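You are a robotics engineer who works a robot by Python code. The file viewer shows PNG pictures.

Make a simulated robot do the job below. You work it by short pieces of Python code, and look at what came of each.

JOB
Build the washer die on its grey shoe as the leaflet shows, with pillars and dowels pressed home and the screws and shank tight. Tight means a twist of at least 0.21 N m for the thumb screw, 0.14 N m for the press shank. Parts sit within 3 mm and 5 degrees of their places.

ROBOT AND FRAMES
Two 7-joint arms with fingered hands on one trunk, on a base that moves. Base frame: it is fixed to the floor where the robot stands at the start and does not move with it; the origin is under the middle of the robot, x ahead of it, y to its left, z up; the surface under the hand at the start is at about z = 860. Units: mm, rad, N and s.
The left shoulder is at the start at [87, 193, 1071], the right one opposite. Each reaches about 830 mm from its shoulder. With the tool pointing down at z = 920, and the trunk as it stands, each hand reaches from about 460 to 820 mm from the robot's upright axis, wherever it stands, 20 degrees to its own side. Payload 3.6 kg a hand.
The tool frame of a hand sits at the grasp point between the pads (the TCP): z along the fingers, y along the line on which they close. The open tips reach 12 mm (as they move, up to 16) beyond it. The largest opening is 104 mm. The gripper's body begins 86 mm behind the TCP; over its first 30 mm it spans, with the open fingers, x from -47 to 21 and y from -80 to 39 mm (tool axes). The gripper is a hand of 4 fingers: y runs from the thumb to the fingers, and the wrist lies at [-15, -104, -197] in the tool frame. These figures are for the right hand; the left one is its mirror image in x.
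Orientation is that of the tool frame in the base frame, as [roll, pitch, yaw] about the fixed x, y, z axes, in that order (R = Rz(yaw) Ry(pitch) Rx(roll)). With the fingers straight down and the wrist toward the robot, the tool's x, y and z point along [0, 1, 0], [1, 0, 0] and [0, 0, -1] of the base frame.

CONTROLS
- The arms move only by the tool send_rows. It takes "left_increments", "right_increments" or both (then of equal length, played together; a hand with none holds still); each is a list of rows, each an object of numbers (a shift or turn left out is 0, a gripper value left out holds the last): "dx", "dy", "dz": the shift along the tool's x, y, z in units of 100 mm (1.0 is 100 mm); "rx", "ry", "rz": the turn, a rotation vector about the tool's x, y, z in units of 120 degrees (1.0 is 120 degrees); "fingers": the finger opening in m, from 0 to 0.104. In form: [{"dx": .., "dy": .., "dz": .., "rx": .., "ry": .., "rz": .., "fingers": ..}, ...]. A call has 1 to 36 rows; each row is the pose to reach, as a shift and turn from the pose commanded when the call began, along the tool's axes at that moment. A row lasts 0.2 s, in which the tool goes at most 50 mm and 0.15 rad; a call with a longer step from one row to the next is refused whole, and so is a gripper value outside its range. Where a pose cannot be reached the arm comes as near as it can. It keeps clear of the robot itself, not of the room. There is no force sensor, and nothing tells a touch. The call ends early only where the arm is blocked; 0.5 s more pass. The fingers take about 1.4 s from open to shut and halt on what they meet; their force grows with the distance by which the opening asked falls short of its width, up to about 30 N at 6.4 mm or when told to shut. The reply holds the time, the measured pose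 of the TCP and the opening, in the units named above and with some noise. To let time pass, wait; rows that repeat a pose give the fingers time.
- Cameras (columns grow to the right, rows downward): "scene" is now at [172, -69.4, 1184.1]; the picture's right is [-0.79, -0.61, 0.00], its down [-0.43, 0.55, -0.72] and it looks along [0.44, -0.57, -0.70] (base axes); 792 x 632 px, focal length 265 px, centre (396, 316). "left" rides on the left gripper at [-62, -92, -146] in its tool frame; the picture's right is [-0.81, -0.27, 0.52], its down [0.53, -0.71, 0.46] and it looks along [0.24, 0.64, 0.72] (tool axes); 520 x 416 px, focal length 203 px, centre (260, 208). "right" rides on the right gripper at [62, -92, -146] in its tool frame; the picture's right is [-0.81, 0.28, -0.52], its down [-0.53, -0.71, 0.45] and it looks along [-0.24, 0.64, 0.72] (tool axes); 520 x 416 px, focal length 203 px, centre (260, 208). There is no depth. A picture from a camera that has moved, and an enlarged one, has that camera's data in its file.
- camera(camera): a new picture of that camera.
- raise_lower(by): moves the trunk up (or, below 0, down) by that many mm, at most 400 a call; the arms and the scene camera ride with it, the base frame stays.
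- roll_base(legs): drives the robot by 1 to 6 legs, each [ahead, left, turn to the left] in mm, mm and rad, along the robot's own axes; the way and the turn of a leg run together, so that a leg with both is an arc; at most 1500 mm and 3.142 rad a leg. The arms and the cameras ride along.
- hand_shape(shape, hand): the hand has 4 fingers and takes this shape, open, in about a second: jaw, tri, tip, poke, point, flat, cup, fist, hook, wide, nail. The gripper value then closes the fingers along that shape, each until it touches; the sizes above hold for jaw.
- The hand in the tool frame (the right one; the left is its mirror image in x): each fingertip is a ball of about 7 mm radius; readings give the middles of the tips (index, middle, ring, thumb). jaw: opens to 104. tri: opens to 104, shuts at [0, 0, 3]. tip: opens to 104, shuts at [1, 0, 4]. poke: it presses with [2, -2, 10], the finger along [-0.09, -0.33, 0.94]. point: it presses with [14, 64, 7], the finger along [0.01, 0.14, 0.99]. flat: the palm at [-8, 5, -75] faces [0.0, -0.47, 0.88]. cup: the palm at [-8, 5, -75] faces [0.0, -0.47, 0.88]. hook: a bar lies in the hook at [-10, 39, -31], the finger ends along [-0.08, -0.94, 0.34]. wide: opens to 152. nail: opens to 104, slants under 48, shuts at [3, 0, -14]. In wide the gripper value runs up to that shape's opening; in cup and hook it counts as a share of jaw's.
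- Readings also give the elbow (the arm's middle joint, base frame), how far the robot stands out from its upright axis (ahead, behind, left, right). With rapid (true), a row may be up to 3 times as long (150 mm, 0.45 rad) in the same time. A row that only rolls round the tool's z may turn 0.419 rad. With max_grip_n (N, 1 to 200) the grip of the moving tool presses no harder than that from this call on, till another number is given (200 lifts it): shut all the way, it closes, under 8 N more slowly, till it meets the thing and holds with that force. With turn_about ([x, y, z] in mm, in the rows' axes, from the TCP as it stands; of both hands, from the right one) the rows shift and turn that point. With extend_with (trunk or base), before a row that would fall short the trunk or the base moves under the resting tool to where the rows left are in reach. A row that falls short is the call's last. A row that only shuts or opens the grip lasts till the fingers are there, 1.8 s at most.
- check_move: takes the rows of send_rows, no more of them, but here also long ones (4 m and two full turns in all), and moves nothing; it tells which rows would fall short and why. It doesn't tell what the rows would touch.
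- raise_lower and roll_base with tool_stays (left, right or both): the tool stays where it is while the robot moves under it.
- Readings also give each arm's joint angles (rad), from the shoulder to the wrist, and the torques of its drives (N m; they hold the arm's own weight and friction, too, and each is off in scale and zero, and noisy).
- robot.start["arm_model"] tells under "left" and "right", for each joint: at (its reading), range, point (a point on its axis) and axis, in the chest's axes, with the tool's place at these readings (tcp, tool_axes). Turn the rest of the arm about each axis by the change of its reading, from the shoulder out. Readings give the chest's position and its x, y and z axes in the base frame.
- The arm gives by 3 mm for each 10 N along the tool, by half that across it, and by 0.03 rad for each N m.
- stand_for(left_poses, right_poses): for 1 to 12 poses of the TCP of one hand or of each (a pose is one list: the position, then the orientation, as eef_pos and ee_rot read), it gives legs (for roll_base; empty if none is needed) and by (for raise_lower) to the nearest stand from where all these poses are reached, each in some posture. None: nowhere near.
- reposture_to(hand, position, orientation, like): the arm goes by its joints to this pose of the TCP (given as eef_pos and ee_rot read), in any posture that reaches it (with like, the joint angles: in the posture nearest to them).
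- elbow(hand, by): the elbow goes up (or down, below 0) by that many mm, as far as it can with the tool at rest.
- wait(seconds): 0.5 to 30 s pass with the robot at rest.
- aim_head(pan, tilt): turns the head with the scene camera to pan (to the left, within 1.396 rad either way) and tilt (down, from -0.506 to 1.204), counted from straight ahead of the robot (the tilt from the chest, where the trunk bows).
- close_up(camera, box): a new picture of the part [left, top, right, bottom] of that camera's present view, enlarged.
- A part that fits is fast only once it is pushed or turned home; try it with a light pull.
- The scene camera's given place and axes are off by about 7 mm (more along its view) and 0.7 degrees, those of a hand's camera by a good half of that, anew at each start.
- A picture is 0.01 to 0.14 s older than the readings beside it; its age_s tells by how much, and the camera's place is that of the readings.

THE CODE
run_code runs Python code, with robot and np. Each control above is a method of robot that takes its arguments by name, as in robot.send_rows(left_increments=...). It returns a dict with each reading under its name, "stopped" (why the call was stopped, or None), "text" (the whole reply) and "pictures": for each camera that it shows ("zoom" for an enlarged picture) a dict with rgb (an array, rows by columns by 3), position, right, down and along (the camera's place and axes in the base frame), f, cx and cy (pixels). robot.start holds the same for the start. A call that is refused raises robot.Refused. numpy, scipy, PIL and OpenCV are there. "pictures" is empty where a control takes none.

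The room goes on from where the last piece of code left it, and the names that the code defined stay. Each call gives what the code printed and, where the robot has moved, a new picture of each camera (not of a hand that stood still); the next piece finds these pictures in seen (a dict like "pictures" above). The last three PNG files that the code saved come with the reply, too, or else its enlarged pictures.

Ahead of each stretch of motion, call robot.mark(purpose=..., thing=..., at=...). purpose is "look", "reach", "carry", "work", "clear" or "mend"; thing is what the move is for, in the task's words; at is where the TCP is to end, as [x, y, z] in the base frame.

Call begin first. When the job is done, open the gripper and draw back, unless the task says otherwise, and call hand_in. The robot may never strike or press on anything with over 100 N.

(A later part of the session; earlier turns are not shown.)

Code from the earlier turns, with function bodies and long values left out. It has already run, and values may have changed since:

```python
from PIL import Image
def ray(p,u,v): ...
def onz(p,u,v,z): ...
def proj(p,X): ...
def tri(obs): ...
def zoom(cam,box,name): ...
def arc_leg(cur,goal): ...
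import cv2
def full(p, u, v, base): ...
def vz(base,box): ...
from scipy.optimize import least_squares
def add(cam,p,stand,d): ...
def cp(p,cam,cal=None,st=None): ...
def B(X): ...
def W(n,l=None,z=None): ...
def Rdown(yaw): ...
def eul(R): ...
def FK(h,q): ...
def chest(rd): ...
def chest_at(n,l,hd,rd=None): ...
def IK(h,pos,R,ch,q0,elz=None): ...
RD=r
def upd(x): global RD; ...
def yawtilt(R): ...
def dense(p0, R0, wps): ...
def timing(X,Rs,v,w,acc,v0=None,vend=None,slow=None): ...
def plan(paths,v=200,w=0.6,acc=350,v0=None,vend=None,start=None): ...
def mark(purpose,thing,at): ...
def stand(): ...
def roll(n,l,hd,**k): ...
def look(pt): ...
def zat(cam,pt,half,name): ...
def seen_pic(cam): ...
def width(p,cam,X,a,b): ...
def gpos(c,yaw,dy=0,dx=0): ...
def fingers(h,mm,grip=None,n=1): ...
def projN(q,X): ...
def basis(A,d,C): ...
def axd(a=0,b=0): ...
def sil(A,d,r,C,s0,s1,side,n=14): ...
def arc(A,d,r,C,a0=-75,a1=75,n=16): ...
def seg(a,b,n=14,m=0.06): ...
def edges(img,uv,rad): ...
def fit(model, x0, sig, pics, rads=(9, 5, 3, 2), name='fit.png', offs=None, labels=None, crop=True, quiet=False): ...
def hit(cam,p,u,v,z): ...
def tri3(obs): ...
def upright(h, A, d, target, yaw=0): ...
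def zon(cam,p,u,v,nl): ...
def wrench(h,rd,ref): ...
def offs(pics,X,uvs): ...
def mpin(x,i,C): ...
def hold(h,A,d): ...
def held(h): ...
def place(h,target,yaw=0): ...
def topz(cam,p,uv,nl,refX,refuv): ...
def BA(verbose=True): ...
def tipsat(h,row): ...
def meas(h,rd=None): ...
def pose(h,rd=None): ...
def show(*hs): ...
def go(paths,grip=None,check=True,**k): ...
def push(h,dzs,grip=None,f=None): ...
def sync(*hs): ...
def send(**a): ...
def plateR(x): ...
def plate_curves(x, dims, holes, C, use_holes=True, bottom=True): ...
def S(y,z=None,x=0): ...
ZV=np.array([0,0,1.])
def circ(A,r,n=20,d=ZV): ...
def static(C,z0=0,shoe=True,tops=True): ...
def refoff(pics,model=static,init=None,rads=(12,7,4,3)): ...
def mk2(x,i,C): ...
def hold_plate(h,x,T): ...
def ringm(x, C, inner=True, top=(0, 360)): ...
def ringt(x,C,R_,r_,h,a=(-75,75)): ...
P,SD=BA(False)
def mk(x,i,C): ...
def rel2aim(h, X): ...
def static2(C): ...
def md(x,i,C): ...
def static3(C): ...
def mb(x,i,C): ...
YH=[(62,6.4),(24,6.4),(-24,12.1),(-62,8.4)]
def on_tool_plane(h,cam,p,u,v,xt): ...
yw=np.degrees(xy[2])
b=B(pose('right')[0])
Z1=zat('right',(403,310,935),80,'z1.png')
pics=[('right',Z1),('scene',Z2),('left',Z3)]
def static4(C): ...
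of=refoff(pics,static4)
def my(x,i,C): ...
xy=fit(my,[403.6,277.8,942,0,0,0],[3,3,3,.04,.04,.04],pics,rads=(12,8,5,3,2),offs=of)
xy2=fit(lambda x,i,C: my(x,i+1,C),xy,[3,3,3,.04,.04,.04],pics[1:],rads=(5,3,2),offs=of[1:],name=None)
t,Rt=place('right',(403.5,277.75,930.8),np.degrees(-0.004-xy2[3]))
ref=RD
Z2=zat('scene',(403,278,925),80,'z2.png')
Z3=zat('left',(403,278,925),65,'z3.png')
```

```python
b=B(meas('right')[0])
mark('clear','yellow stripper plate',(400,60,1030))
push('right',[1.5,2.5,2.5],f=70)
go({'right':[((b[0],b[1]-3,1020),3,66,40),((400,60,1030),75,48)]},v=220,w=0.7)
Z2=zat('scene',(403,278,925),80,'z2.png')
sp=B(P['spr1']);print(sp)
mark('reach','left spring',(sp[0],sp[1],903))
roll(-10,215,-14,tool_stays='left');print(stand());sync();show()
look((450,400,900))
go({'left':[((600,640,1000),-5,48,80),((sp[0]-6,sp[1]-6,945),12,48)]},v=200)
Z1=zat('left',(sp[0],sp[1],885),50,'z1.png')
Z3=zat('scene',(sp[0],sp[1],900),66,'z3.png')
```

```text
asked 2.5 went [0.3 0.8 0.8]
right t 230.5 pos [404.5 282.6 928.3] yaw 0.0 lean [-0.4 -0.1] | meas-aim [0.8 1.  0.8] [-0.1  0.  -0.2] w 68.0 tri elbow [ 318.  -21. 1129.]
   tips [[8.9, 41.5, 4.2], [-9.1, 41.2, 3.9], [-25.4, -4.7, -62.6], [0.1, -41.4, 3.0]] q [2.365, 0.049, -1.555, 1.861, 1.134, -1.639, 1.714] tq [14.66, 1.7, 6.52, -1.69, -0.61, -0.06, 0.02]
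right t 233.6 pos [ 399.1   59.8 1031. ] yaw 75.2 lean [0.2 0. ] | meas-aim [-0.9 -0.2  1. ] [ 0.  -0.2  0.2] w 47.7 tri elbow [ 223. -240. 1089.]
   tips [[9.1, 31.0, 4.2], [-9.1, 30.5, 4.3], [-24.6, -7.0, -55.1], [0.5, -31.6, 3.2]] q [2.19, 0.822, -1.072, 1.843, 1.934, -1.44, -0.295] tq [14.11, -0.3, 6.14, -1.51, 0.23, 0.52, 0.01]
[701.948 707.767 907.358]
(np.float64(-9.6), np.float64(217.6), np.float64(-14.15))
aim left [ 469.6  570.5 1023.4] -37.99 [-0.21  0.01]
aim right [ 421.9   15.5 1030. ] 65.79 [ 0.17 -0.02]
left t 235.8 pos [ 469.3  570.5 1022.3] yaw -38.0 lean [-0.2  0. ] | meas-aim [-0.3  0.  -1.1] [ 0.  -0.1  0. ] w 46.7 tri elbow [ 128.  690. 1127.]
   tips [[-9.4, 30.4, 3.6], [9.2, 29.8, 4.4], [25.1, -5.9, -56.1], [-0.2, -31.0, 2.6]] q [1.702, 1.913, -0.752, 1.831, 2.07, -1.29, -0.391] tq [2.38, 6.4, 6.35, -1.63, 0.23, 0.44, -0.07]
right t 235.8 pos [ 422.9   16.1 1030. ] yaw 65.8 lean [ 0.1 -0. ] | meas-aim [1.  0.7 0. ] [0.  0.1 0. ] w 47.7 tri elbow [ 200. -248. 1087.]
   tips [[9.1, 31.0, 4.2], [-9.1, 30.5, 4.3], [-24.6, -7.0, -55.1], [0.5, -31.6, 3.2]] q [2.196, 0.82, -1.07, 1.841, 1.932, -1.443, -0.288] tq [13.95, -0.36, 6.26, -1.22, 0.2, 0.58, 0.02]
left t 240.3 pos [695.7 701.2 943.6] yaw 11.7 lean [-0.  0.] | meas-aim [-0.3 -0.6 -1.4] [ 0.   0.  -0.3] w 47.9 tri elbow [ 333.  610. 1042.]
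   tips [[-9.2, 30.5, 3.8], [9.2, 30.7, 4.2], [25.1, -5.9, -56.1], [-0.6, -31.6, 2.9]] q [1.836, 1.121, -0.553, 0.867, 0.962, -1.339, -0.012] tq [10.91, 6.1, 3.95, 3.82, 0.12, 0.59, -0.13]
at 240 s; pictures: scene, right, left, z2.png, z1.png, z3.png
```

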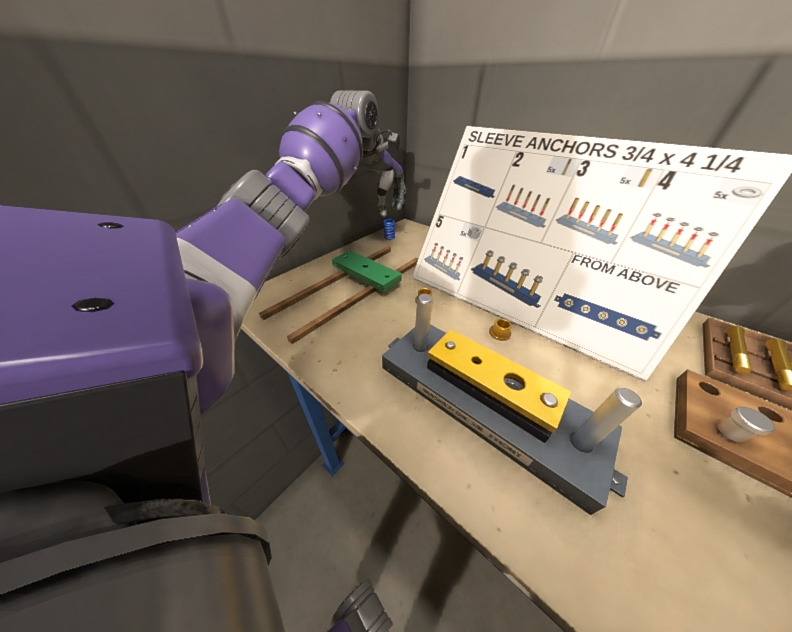

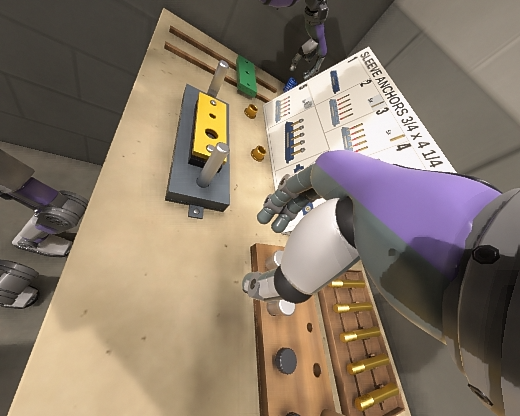

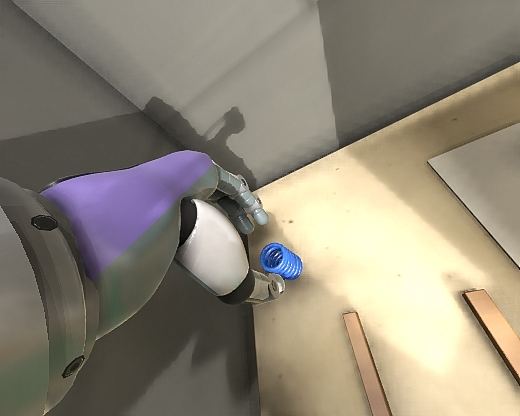

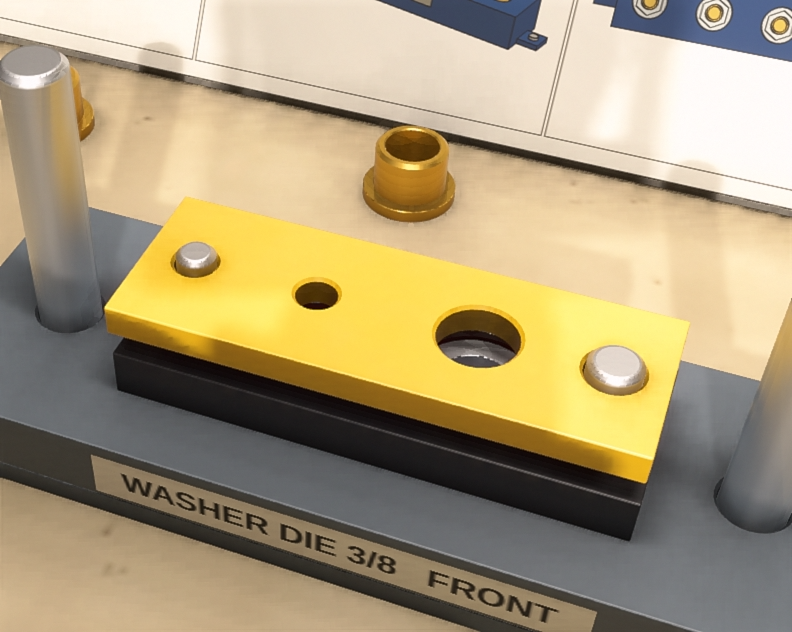

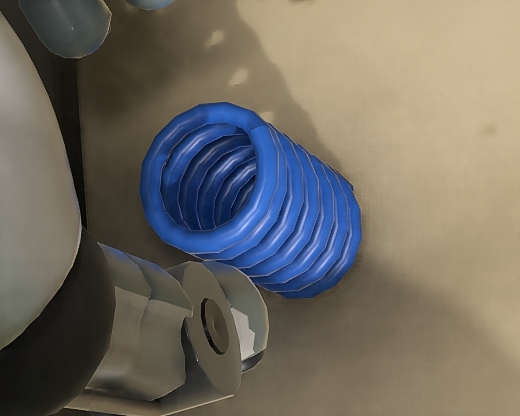

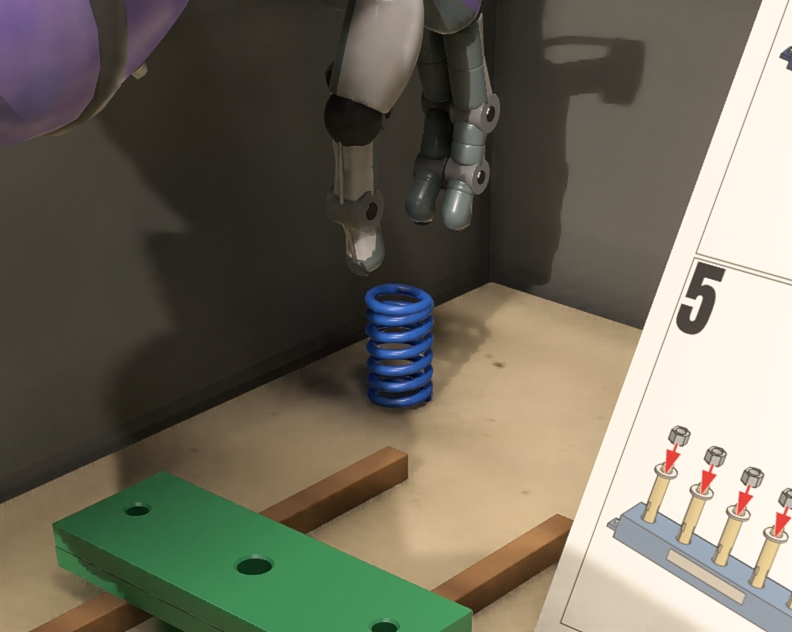

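```python
st_=tri3([('left',Z1,208,178),('scene',Z3,399,299)])
sb_=tri3([('left',Z1,306,240),('scene',Z3,400,392)])
def spm(x,i,C):
    A=np.array(x[:3]);d=axd(x[3],x[4]);h=x[6]
    return [arc(A,d,x[5],C,70,290,24),sil(A,d,x[5],C,-h+2,-2,1,16),sil(A,d,x[5],C,-h+2,-2,-1,16),arc(A-d*h,d,x[5],C,-70,70)]
xs=fit(spm,[*st_,0,0,16,44],[2,2,2,.01,.01,2,3],[('left',Z1),('scene',Z3)],rads=(8,5,4,3))
print(width(Z3,'scene',W(st_),(365,299),(434,300)),width(Z1,'left',W(st_),(198,128),(218,228)))
```

```text
tri [701.5 707.2 908.1] [[0.1, -0.1], [-0.1, -0.0]]
tri [699.  705.4 865.9] [[1.1, -1.5], [-0.9, -0.1]]
fit [702.04  707.277 908.119  -0.019  -0.02   15.235  45.444] sd [0.235 0.238 0.321 0.006 0.007 0.06  0.355] med px 0.77
30.810638488947642 20.064526971051325
at 240 s; pictures: fit.png
```

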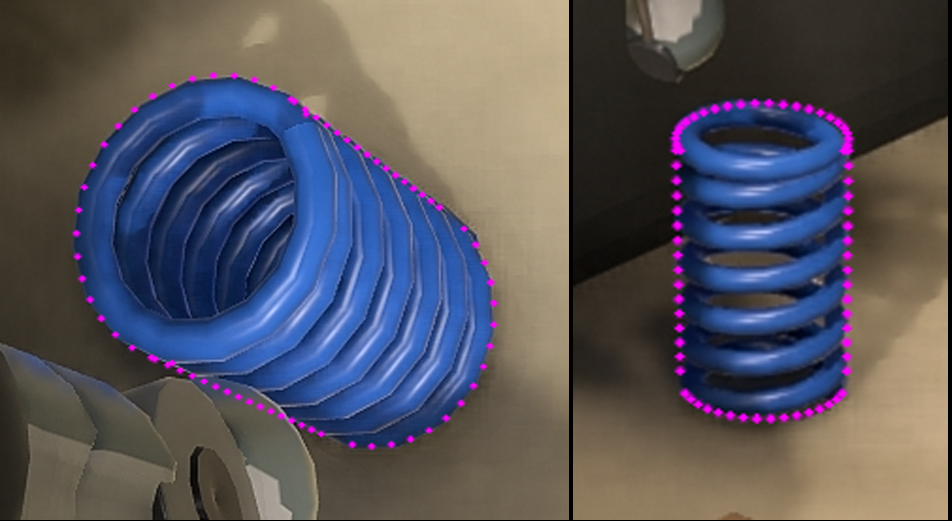

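```python
g=gpos((702,707.4,903.5),12,0)
mark('reach','left spring',g)
go({'left':[((g[0],g[1],925),12,46,10),(g,12,44)]},v=80)
fingers('left',0,grip=8)
b=B(pose('left')[0]);PL=S(108,980.5);PR=S(-108,980.5)
t=gpos((PL[0],PL[1],1033),-55,-1)
mark('carry','left spring',t)
go({'left':[((b[0]-4,b[1]-8,975),12,None,40),((540,560,1040),-25,None,80),((t[0]+6,t[1]+8,1050),-55,None,15),(t,-55)]},v=190,v0=(15,50))
Z1=zat('left',(PL[0],PL[1],1000),50,'z1.png')
Z2=zat('scene',(PL[0],PL[1],995),66,'z2.png')
Z3=zat('right',(PL[0],PL[1],995),43,'z3.png')
```

```text
left t 241.4 pos [701.1 707.9 902.4] yaw 11.7 lean [-0.  0.] | meas-aim [-0.9  0.5 -1.1] [ 0.   0.  -0.3] w 45.1 tri elbow [ 330.  611. 1028.]
   tips [[-9.5, 29.1, 4.1], [9.6, 30.7, 3.8], [25.1, -7.3, -55.8], [0.1, -29.5, 2.5]] q [1.745, 1.108, -0.536, 0.82, 0.988, -1.243, -0.037] tq [11.17, 7.6, 4.02, 3.53, 0.12, 0.62, -0.07]
left t 242.9 pos [700.9 708.  902.7] yaw 11.7 lean [-0.  0.] | meas-aim [-1.1  0.6 -0.8] [ 0.   0.  -0.3] w 26.7 tri elbow [ 330.  611. 1028.]
   tips [[-8.8, 18.2, 4.3], [9.7, 19.0, 4.2], [24.8, -6.8, -56.7], [0.3, -21.6, 1.7]] q [1.747, 1.108, -0.536, 0.82, 0.988, -1.243, -0.037] tq [10.9, 7.14, 3.75, 3.65, 0.04, 0.56, -0.06]
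left t 246.7 pos [ 406.3  386.9 1033.2] yaw -55.1 lean [-0.2  0.2] | meas-aim [2.1 2.  0.2] [ 0.1  0.2 -0. ] w 24.5 tri elbow [ 208.  683. 1095.]
   tips [[-9.6, 16.5, 3.8], [8.9, 17.4, 3.1], [24.9, -5.0, -66.5], [1.2, -20.4, 3.0]] q [1.639, 1.623, -0.393, 2.279, 2.005, -1.386, 0.065] tq [5.11, 6.44, 5.24, -2.62, 0.07, 0.59, -0.04]
at 247 s; pictures: scene, left, z1.png, z2.png, z3.png
```

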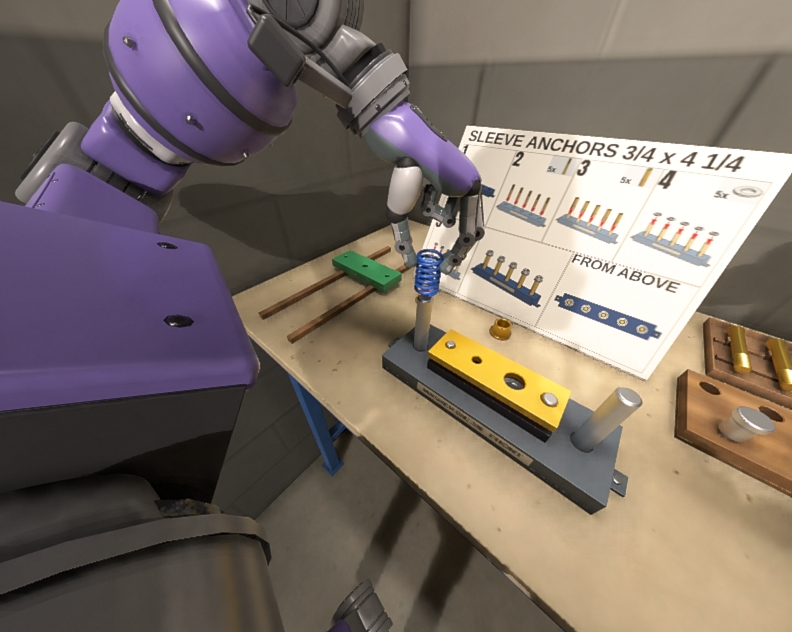

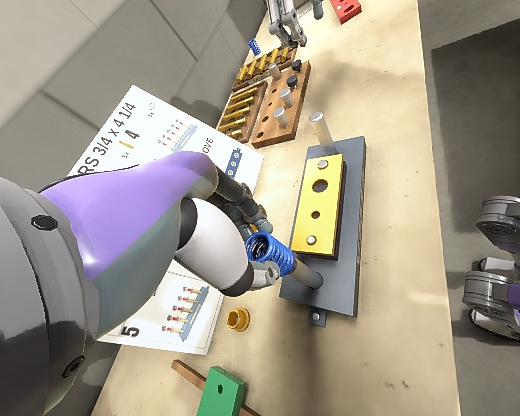

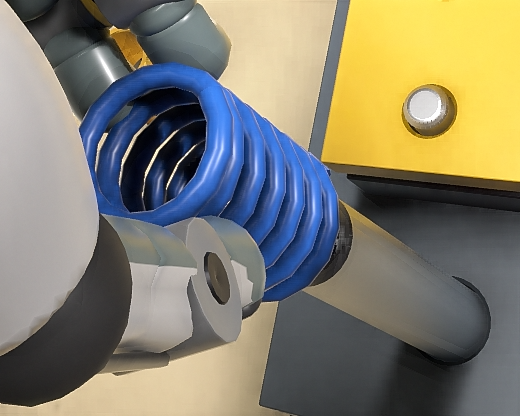

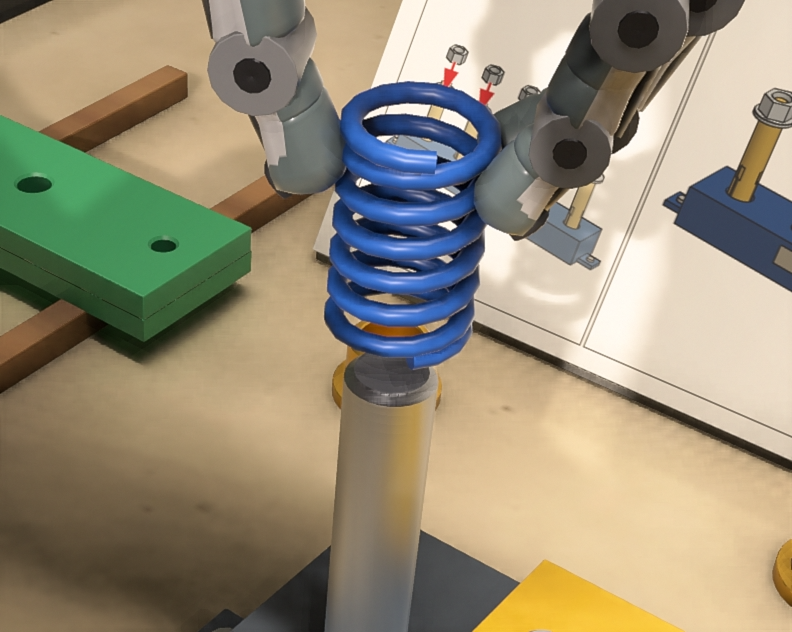

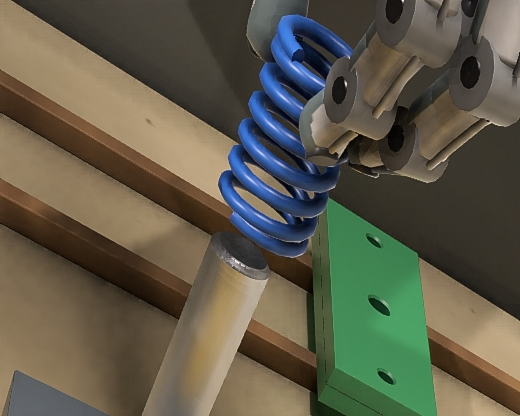

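```python
pics=[('left',Z1),('scene',Z2),('right',Z3)]
for i,(c,p) in enumerate(pics): Image.fromarray(p['rgb']).save('z%d.png'%(i+1))
show(); print(PL,PR)
print(tri3([('scene',Z2,399,322),('right',Z3,272,218)]))
print(tri3([('scene',Z2,421,127),('left',Z1,155,143)]))
```

```text
left t 246.7 pos [ 406.3  386.9 1033.2] yaw -55.1 lean [-0.2  0.2] | meas-aim [2.1 2.  0.2] [ 0.1  0.2 -0. ] w 24.5 tri elbow [ 208.  683. 1095.]
   tips [[-9.6, 16.5, 3.8], [8.9, 17.4, 3.1], [24.9, -5.0, -66.5], [1.2, -20.4, 3.0]] q [1.639, 1.623, -0.393, 2.279, 2.005, -1.386, 0.065] tq [5.11, 6.44, 5.24, -2.62, 0.07, 0.59, -0.04]
right t 246.7 pos [ 422.9   16.1 1030. ] yaw 66.0 lean [0.2 0. ] | meas-aim [1.  0.6 0. ] [ 0.  -0.   0.2] w 47.7 tri elbow [ 201. -253. 1085.]
   tips [[9.1, 31.0, 4.2], [-9.1, 30.5, 4.3], [-24.6, -7.0, -55.1], [0.5, -31.6, 3.2]] q [2.197, 0.819, -1.07, 1.841, 1.934, -1.445, -0.288] tq [13.99, 0.54, 6.2, -1.26, 0.21, 0.62, 0.03]
[403.567 385.682 980.5  ] [403.045 169.682 980.5  ]
tri [407.8 387.6 992.3] [[1.3, -7.7], [-4.2, 3.3]]
[407.841 387.637 992.251]
tri [ 404.7  385.5 1037.4] [[-1.0, 0.8], [-1.0, -1.0]]
[ 404.662  385.477 1037.352]
at 247 s; pictures: z1.png, z2.png, z3.png
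```

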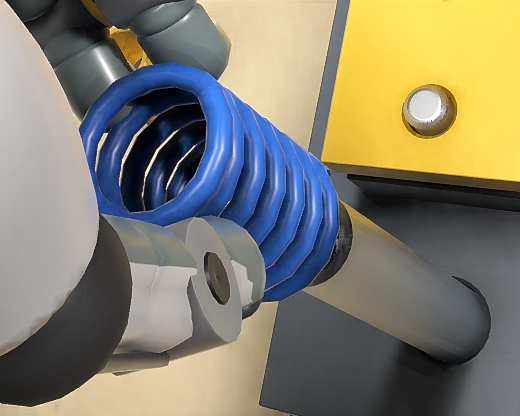

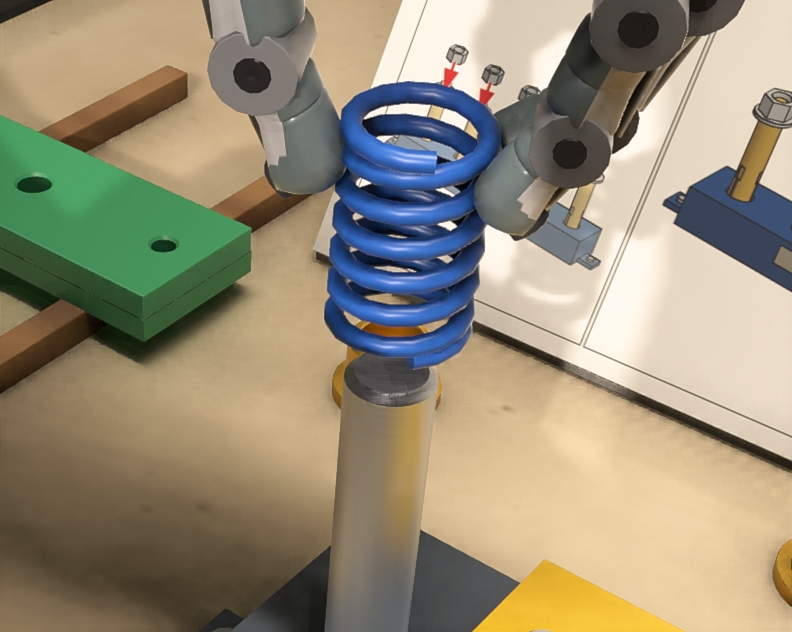

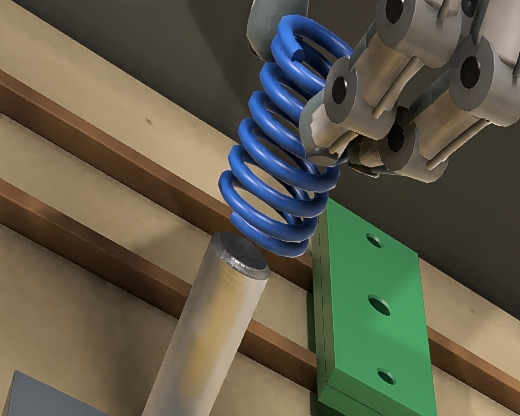

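```python
def pilL(C):
    A=S(108);return [sil(A,ZV,10,C,25,86,1,24),sil(A,ZV,10,C,25,86,-1,24),arc(S(108,978),ZV,10,C,-70,70),arc(A,ZV,11.3,C,-80,80)]
offs=refoff(pics,pilL)
def bluemask(p):
    a=p['rgb'].astype(float);return (a[...,2]>a[...,0]*1.5+15)&(a[...,2]>a[...,1]*1.25)
from scipy import ndimage as ndi
def draw(pics,offs,model,x,name='fit.png'):
    tiles=[]
    for i,(c,p) in enumerate(pics):
        q=cp(p,c);C=B(q['position']);im=np.ascontiguousarray(p['rgb'].copy())
        for cu in model(x,i,C):
            for a in projN(q,cu)+offs[i]: cv2.circle(im,(int((a[0]-.5)*16),int((a[1]-.5)*16)),18,(255,0,255),-1,cv2.LINE_AA,4)
        k=520/im.shape[0];tiles.append(cv2.resize(im,None,fx=k,fy=k))
    Image.fromarray(np.hstack([t[:520] for t in tiles])).save(name)
# silhouette lines (hand-picked extreme points of the coils)
def sidefit(obs,x0,R=15.4):
    # obs: (picture index, u, v): points on the outline of a cylinder; x: n,l at z0, a, b, R
    def res(x):
        A=np.array([x[0],x[1],x0[2]]);d=axd(x[2],x[3]);o=[]
        for i,u,v in obs:
            c,p=pics[i];og,dr=ray(cp(p,c),u-offs[i][0],v-offs[i][1]);og=B(og);dr=B(dr)
            nn=np.cross(dr,d);nn/=np.linalg.norm(nn);o.append(abs((og-A)@nn)-x[4])
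        return np.r_[np.array(o)/.2,(x[4]-R)/1.,x[2]/.2,x[3]/.2]
    s=least_squares(res,[x0[0],x0[1],0,0,R]);print(np.round(s.x,3),np.round(s.fun[:-3]*.2,2),np.round(np.sqrt(np.diag(np.linalg.pinv(s.jac.T@s.jac))),3));return s.x
def hullpts(p,box):
    m=bluemask(p);m2=np.zeros_like(m);m2[box[1]:box[3],box[0]:box[2]]=m[box[1]:box[3],box[0]:box[2]]
    m2=ndi.binary_opening(m2,iterations=1);ys,xs=np.nonzero(m2);h=cv2.convexHull(np.c_[xs,ys].astype(np.int32))[:,0];return h
for (c,p),box in zip(pics,[(70,55,345,310),(315,75,510,375),(210,10,360,265)]): print(c,hullpts(p,box).tolist())
```

```text
left off [-3.8  2.2] inl 61 / 79 sd [0.46 0.29]
scene off [ 0.5 -4.3] inl 63 / 64 sd [0.15 0.32]
right off [ 3.8 -4.4] inl 59 / 61 sd [0.2  0.34]
left [[338, 227], [337, 231], [335, 238], [329, 256], [327, 260], [319, 270], [310, 281], [306, 285], [303, 287], [298, 290], [289, 295], [281, 299], [263, 299], [100, 212], [99, 211], [98, 209], [79, 130], [80, 127], [90, 107], [93, 103], [114, 82], [125, 76], [143, 67], [155, 63], [163, 62], [172, 61], [174, 61], [188, 65], [198, 68], [204, 70], [311, 155], [316, 159], [322, 164], [329, 171], [336, 194], [337, 205], [338, 223]]
scene [[499, 144], [471, 314], [466, 336], [465, 339], [462, 345], [460, 348], [457, 351], [454, 353], [444, 359], [438, 362], [435, 363], [431, 364], [416, 367], [410, 367], [356, 347], [352, 345], [347, 342], [338, 336], [333, 331], [328, 322], [326, 318], [325, 313], [325, 311], [339, 122], [343, 109], [356, 96], [359, 94], [361, 93], [374, 88], [383, 85], [397, 83], [406, 82], [410, 82], [426, 83], [437, 84], [452, 88], [460, 91], [464, 93], [475, 100], [482, 105], [486, 109], [494, 119], [496, 122], [499, 134]]
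right [[352, 52], [337, 172], [335, 177], [325, 201], [315, 224], [314, 226], [301, 249], [298, 252], [296, 253], [291, 253], [280, 252], [276, 251], [273, 250], [268, 248], [262, 245], [246, 235], [233, 223], [231, 221], [221, 191], [219, 184], [219, 180], [220, 177], [239, 124], [249, 98], [271, 41], [278, 23], [280, 19], [283, 16], [285, 15], [288, 14], [299, 14], [304, 16], [312, 20], [319, 24], [330, 31], [338, 37], [343, 41], [352, 50]]
at 247 s; pictures: none, as the robot has not moved
```

```python
xs_=sidefit([(0,204,69.5),(0,311,154.5),(1,338.5,122),(1,324.5,311),(1,500,144),(1,472,314),(2,270.5,41),(2,248.5,98),(2,219.5,177),(2,338,172),(2,316,224),(2,326,201)],[404,385,992])
x=[xs_[0]+xs_[2]*46,xs_[1]+xs_[3]*46,1038,xs_[2],xs_[3],xs_[4],46]
draw(pics,offs,spm,x)
```

```text
[404.86  386.479  -0.007  -0.021  15.114] [-0.07  0.04  0.12 -0.03  0.21 -0.09 -0.08  0.07 -0.08 -0.22  0.09  0.02] [0.129 0.154 0.005 0.005 0.063]
at 247 s; pictures: fit.png
```

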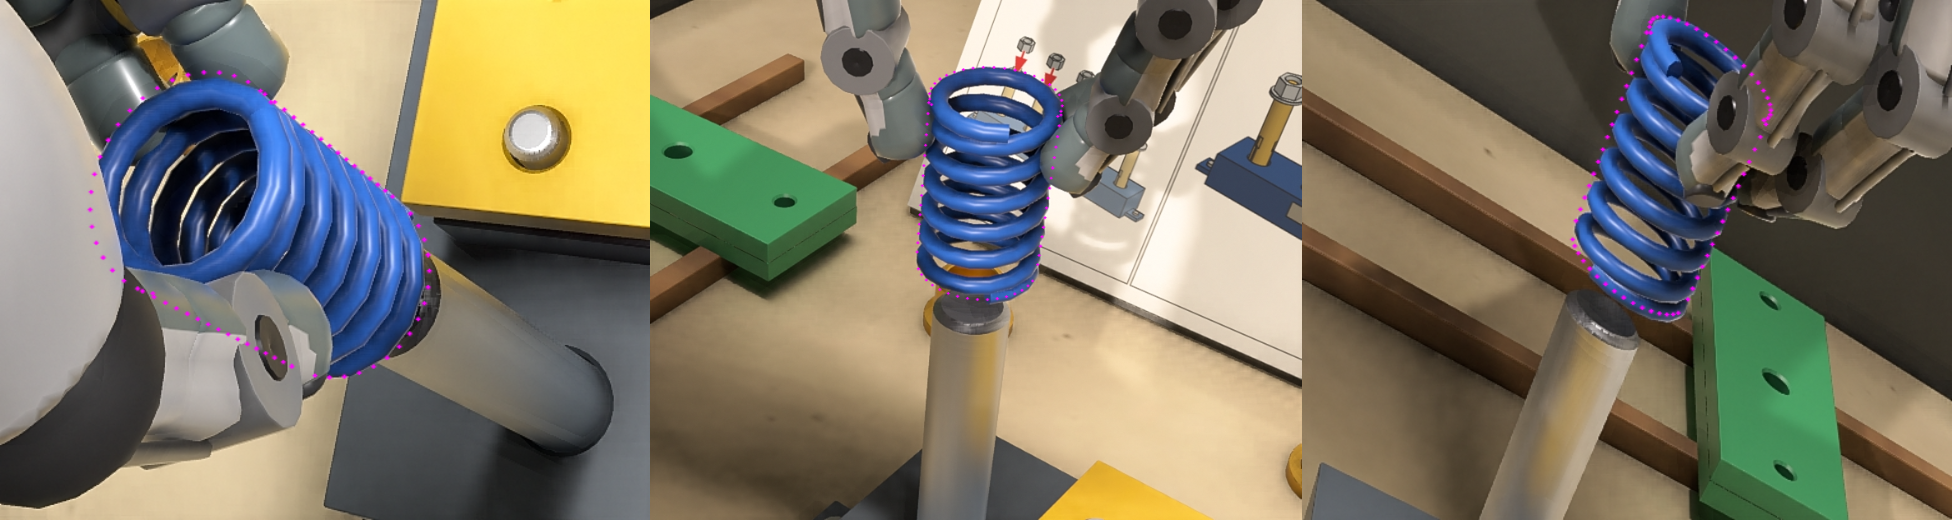

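```python
A=np.array([xs_[0],xs_[1],991.5]);d=axd(xs_[2],xs_[3])
hold('left',A,d)
p1,R1=place('left',[*PL[:2],984]);p2,R2=place('left',[*PL[:2],970]);p3,R3=place('left',[*PL[:2],896])
print(p1,p3)
mark('carry','spring onto the left pillar',p3)
go({'left':[(p1,R1,None,2),(p2,R2,None,2),(p3,R3,None,0)]},v=80,v0=(22,25),vend=(10,40))
Z2=zat('scene',[*PL[:2],930],60,'z2.png');Z1=zat('left',[*PL[:2],920],90,'z1.png')
```

```text
in tool [ 1.5 -0.9 41.5] [-0.018  0.013 -1.   ]
[ 403.155  384.927 1025.529] [403.155 384.927 937.529]
left t 249.3 pos [403.9 385.7 938.8] yaw -55.1 lean [-0.4 -1.2] | meas-aim [0.8 0.8 1.3] [-0.  -0.  -0.1] w 24.5 tri elbow [ 154.  687. 1125.]
   tips [[-9.6, 16.5, 3.8], [8.9, 17.4, 3.1], [24.9, -5.0, -66.5], [1.2, -20.4, 3.0]] q [1.541, 1.857, -0.749, 2.424, 1.915, -0.925, -0.096] tq [3.74, 7.34, 5.36, -1.61, 0.13, 0.6, -0.05]
at 249 s; pictures: scene, left, z2.png, z1.png
```

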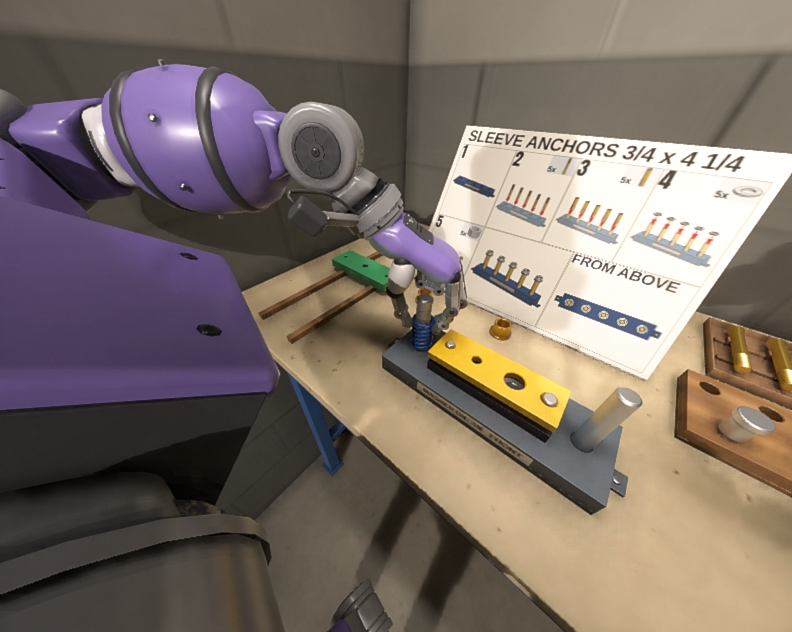

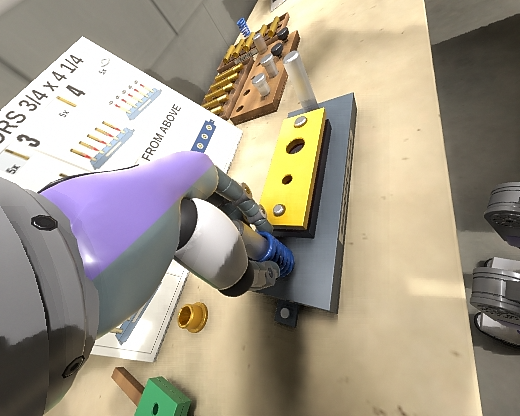

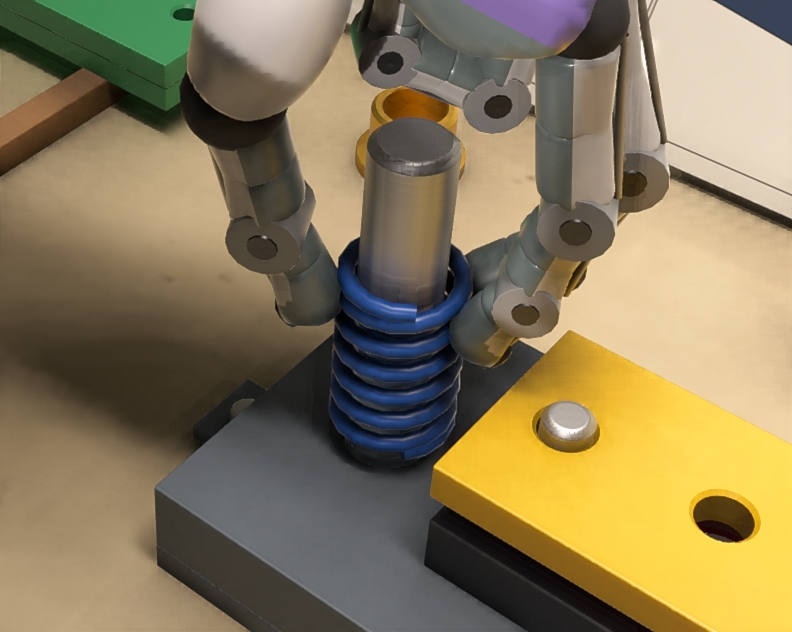

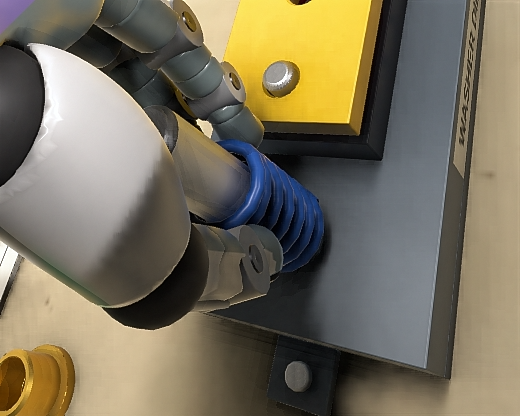

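```python
pa=B(pose('left')[0])
mark('clear','spring on the left pillar',[*pa[:2],1003])
fingers('left',42)
bu1=np.array([529.5,466,884.])
mark('reach','brass bush',[*bu1[:2],912])
go({'left':[([*pa[:2],1012],-55,46,18),([*bu1[:2],1000],-55,50,50),([*bu1[:2],912],-55,50,0)]},v=220)
Z1=zat('left',bu1,70,'z1.png');Z2=zat('scene',bu1,50,'z2.png');Z3=zat('right',bu1,40,'z3.png')
```

```text
left t 250.6 pos [403.9 385.8 939. ] yaw -55.0 lean [-0.4 -1.2] | meas-aim [0.7 0.8 1.5] [-0. -0.  0.] w 41.5 tri elbow [ 154.  687. 1125.]
   tips [[-7.4, 28.2, 4.1], [9.7, 27.7, 4.3], [25.5, -7.3, -57.4], [0.7, -29.1, 2.7]] q [1.543, 1.857, -0.749, 2.424, 1.915, -0.925, -0.094] tq [3.32, 6.44, 5.12, -1.69, 0.09, 0.54, -0.06]
left t 253.1 pos [529.8 468.7 910.5] yaw -54.9 lean [ 0.1 -0.1] | meas-aim [ 0.3  2.7 -1.5] [-0.1 -0.1  0.1] w 48.8 tri elbow [ 219.  681. 1077.]
   tips [[-9.4, 31.6, 4.7], [8.8, 32.0, 3.8], [24.5, -6.0, -56.2], [0.5, -32.7, 2.4]] q [1.367, 1.6, -0.644, 1.864, 1.92, -1.096, -0.494] tq [7.17, 10.39, 6.99, -0.18, 0.26, 0.47, -0.04]
at 253 s; pictures: scene, left, z1.png, z2.png, z3.png
```

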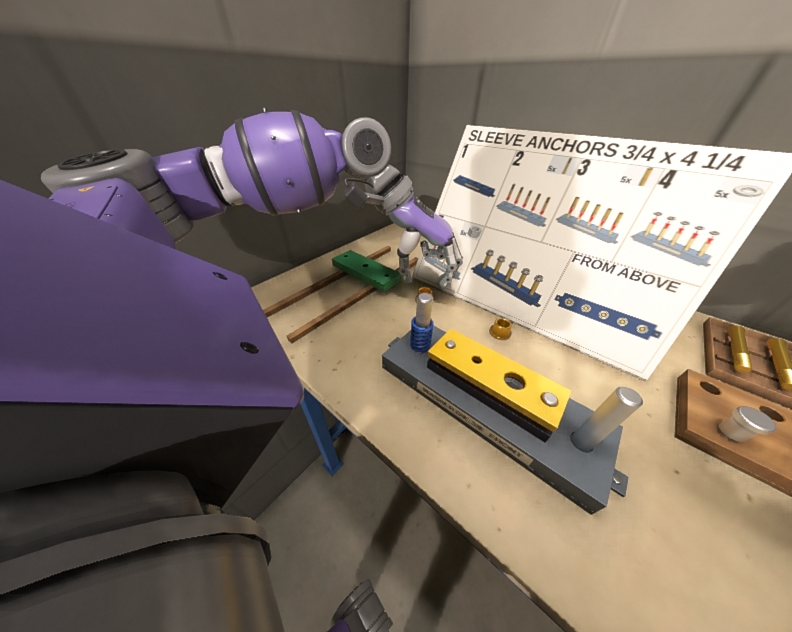

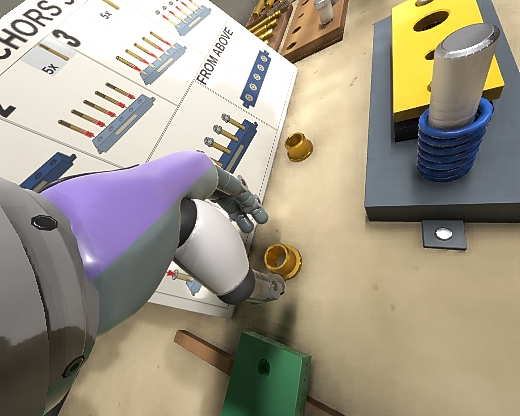

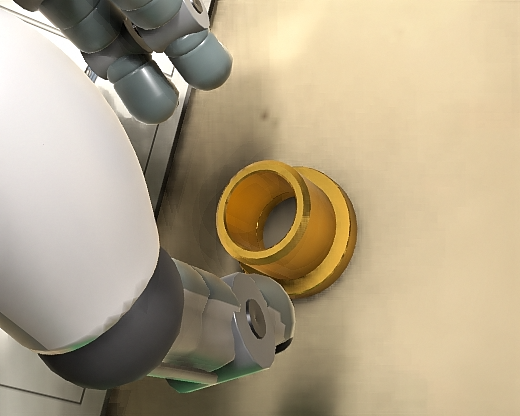

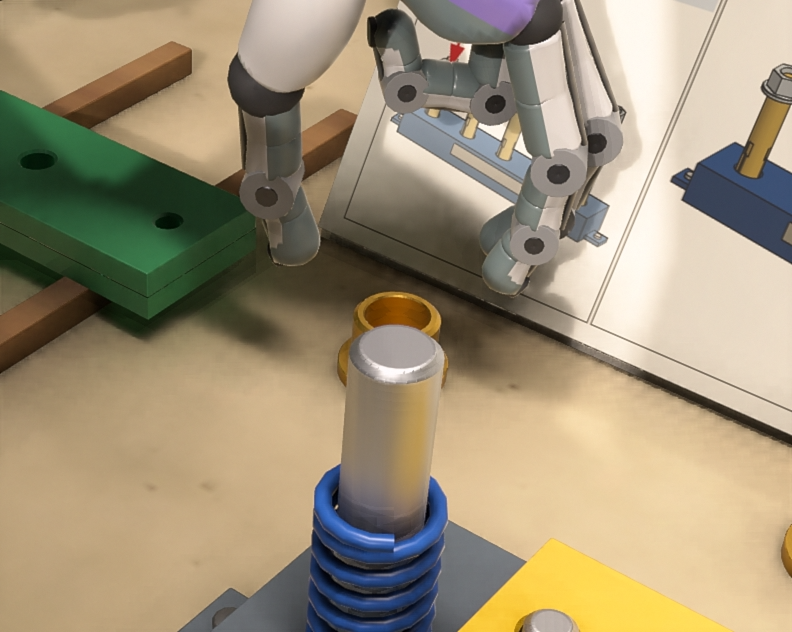

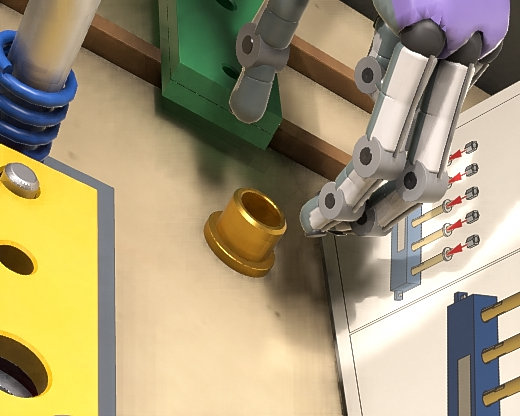

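```python
t=tri3([('left',Z1,262,209),('scene',Z2,397,313),('right',Z3,263,208)])
def bum(x,i,C):
    # n,l,ztop,Rb,Rf,zflange top (below top),h, Rin
    A=np.array(x[:3]);return [sil(A,ZV,x[3],C,-x[5]+1,-2,1,10),sil(A,ZV,x[3],C,-x[5]+1,-2,-1,10),arc(A-[0,0,1],ZV,x[3],C,100,260,14),arc(A-[0,0,x[6]],ZV,x[4],C,-80,80,16),arc(A-[0,0,x[5]],ZV,x[4],C,-100,100,20),circ(A,x[7],18)]
pics=[('left',Z1),('right',Z3)]
xb=fit(bum,[*t,14,17,18,23,10.5],[2,2,2,1,1,2,2,1],pics,rads=(6,4,3,2))
Z4=zat('left',[533,315,880],40,'z2.png');Z5=zat('scene',[533,315,880],40,'z3.png')
```

```text
tri [529.8 465.9 884.6] [[-3.2, -0.6], [0.6, -0.1], [-2.1, -0.1]]
fit [530.353 466.012 883.242  13.886  18.106  17.308  21.767  10.824] sd [0.079 0.053 0.143 0.063 0.097 0.233 0.25  0.08 ] med px 0.32
at 253 s; pictures: fit.png, z2.png, z3.png
```

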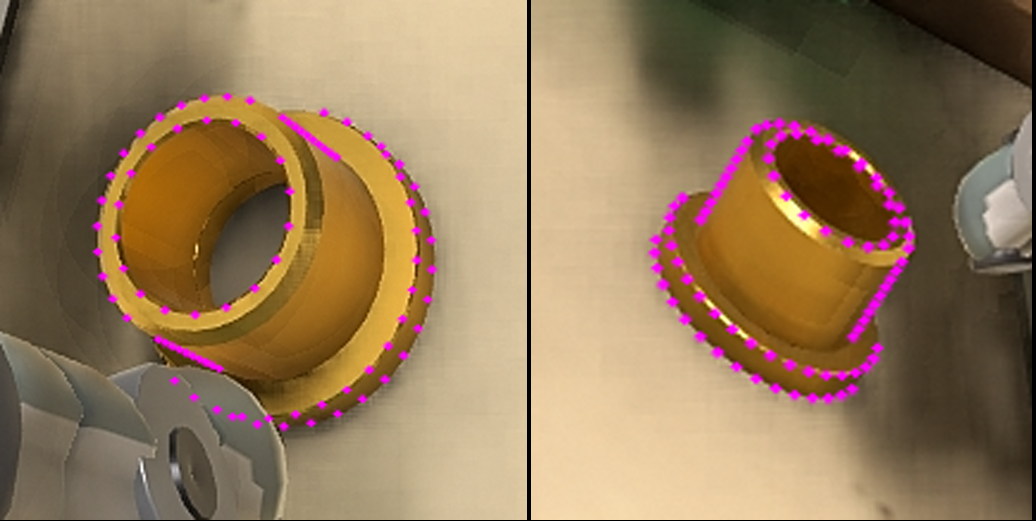

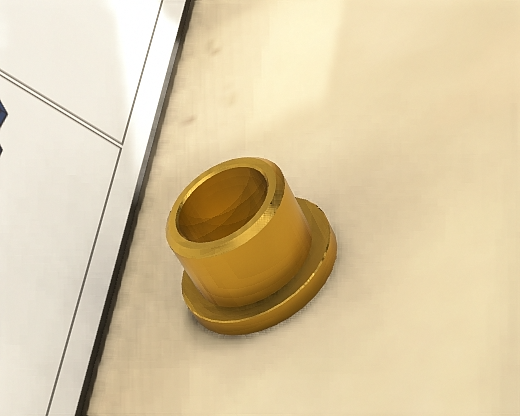

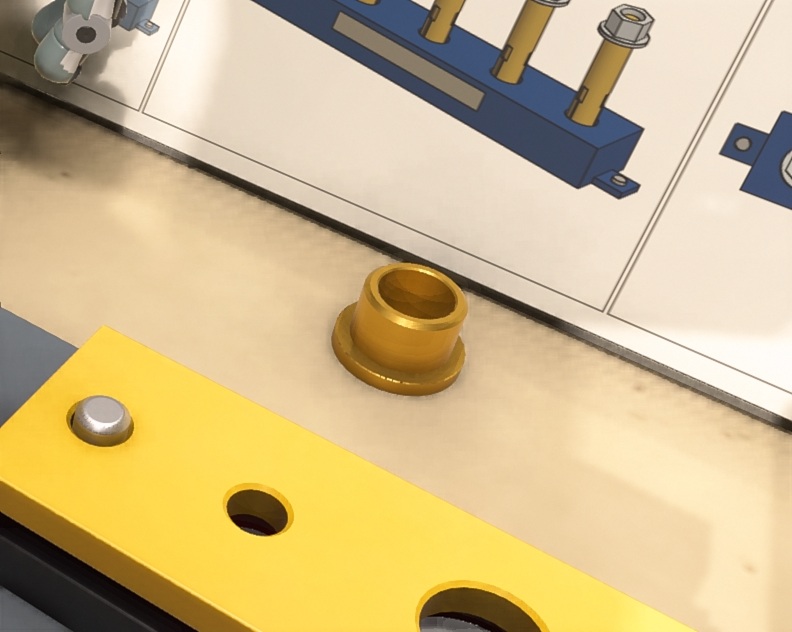

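```python
bu2=tri3([('left',Z4,224,202),('scene',Z5,419,292)])
xl=fit(bum,xb,[2,2,.01,.01,.01,.01,.01,.01],[('left',Z1)],rads=(4,3,2),name=None)
c=rel2aim('left',xl[:3]);print(c)
g=gpos([c[0],c[1],c[2]-4.5],-55,dy=-1.2,dx=0.7);print(g)
mark('reach','brass bush',g)
go({'left':[(g,-55,48,0)]},v=90)
fingers('left',0,grip=9)
```

```text
tri [540.3 313.9 883.8] [[-2.9, -2.0], [-2.0, 2.0]]
fit [530.294 466.027 883.242  13.886  18.106  17.308  21.768  10.824] sd [0.072 0.055 0.01  0.01  0.01  0.01  0.01  0.01 ] med px 0.27
[529.957 463.395 884.737]
[530.071 462.011 880.237]
left t 254.0 pos [529.5 461.8 879.9] yaw -55.0 lean [ 0.1 -0.1] | meas-aim [-0.6 -0.2 -0.3] [-0.1 -0.1 -0. ] w 47.9 tri elbow [ 220.  683. 1072.]
   tips [[-8.5, 31.7, 3.2], [8.8, 32.0, 3.8], [24.5, -6.0, -56.2], [-0.4, -32.3, 2.0]] q [1.312, 1.599, -0.691, 1.885, 1.895, -0.997, -0.506] tq [6.7, 10.09, 6.67, 0.01, 0.22, 0.52, -0.01]
left t 256.1 pos [529.5 461.8 879.9] yaw -54.9 lean [ 0.2 -0.2] | meas-aim [-0.6 -0.2 -0.3] [-0.2 -0.2  0.1] w 19.7 tri elbow [ 220.  683. 1072.]
   tips [[-9.4, 12.7, 4.2], [9.5, 15.9, 4.1], [25.2, -7.0, -61.2], [-0.4, -20.9, 3.3]] q [1.312, 1.599, -0.691, 1.885, 1.895, -0.997, -0.506] tq [6.87, 10.37, 6.9, -0.36, 0.29, 0.42, -0.06]
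at 256 s; pictures: scene, left
```

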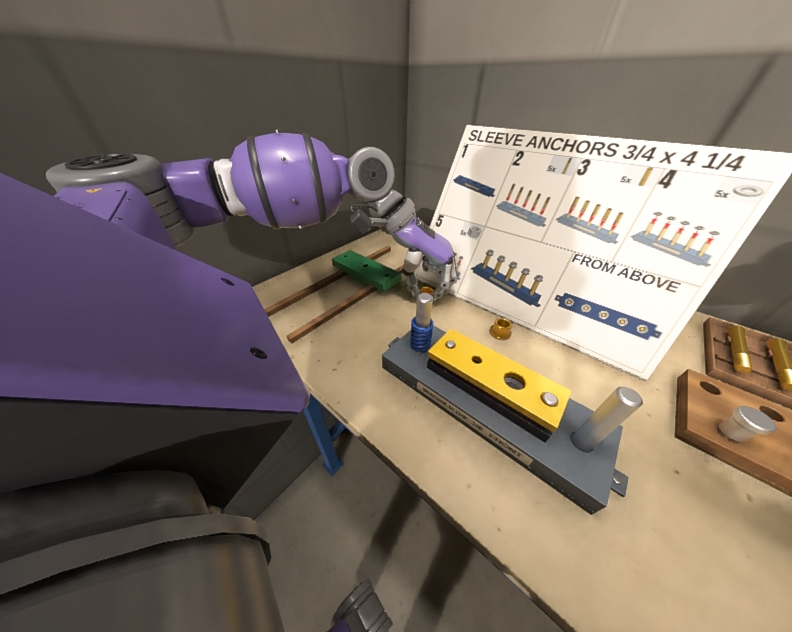

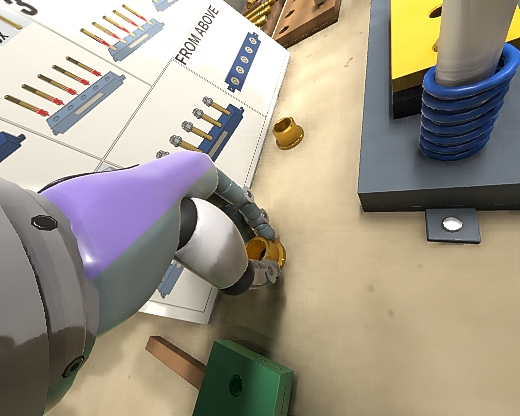

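```python
Z1=zat('left',[530,465,880],45,'z1.png');Z3=zat('right',[530,465,880],40,'z3.png')
```

```text
at 256 s; pictures: z1.png, z3.png
```

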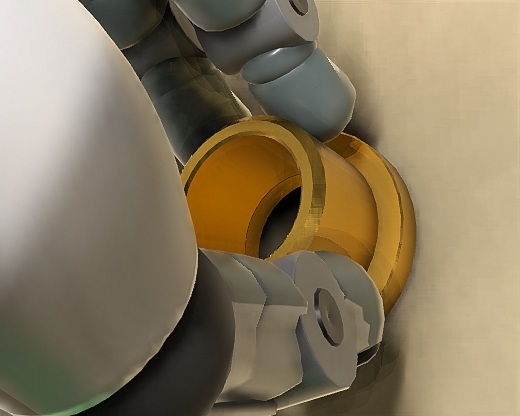

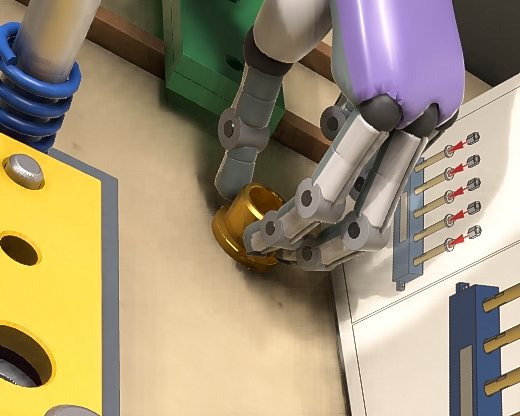

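```python
def circum(h):
    t=np.array(RD[h+'_fingertips'])[[0,1,3],:2];a=2*(t[1:]-t[0]);c=np.linalg.solve(a,(t[1:]**2).sum(1)-(t[0]**2).sum());return c,np.linalg.norm(t[0]-c)
cc,rr=circum('left');print(cc,rr)
pa=B(pose('left')[0])
g=gpos([*PL[:2],1007],-55,dy=cc[1],dx=cc[0])
mark('carry','brass bush onto the left pillar',g)
go({'left':[([*pa[:2],1025],-55,None,60),([*g[:2],1020],-55,None,14),(g,-55,None,0)]},v=200,v0=(8,60))
Z1=zat('left',[*PL[:2],985],80,'z1.png');Z2=zat('scene',[*PL[:2],985],40,'z2.png');Z3=zat('right',[*PL[:2],985],40,'z3.png')
```

```text
[ 2.815 -2.033] 19.13867695209816
left t 258.6 pos [ 403.9  382.6 1007.1] yaw -55.0 lean [-0.1  0.2] | meas-aim [1.4 0.2 0.1] [ 0.2  0.1 -0. ] w 17.5 tri elbow [ 185.  689. 1103.]
   tips [[-9.8, 10.9, 3.6], [9.5, 15.9, 4.1], [25.1, -3.6, -65.9], [-0.4, -20.9, 3.3]] q [1.63, 1.709, -0.503, 2.342, 1.988, -1.244, 0.03] tq [3.89, 6.33, 4.95, -2.25, 0.09, 0.65, -0.09]
at 259 s; pictures: scene, left, z1.png, z2.png, z3.png
```

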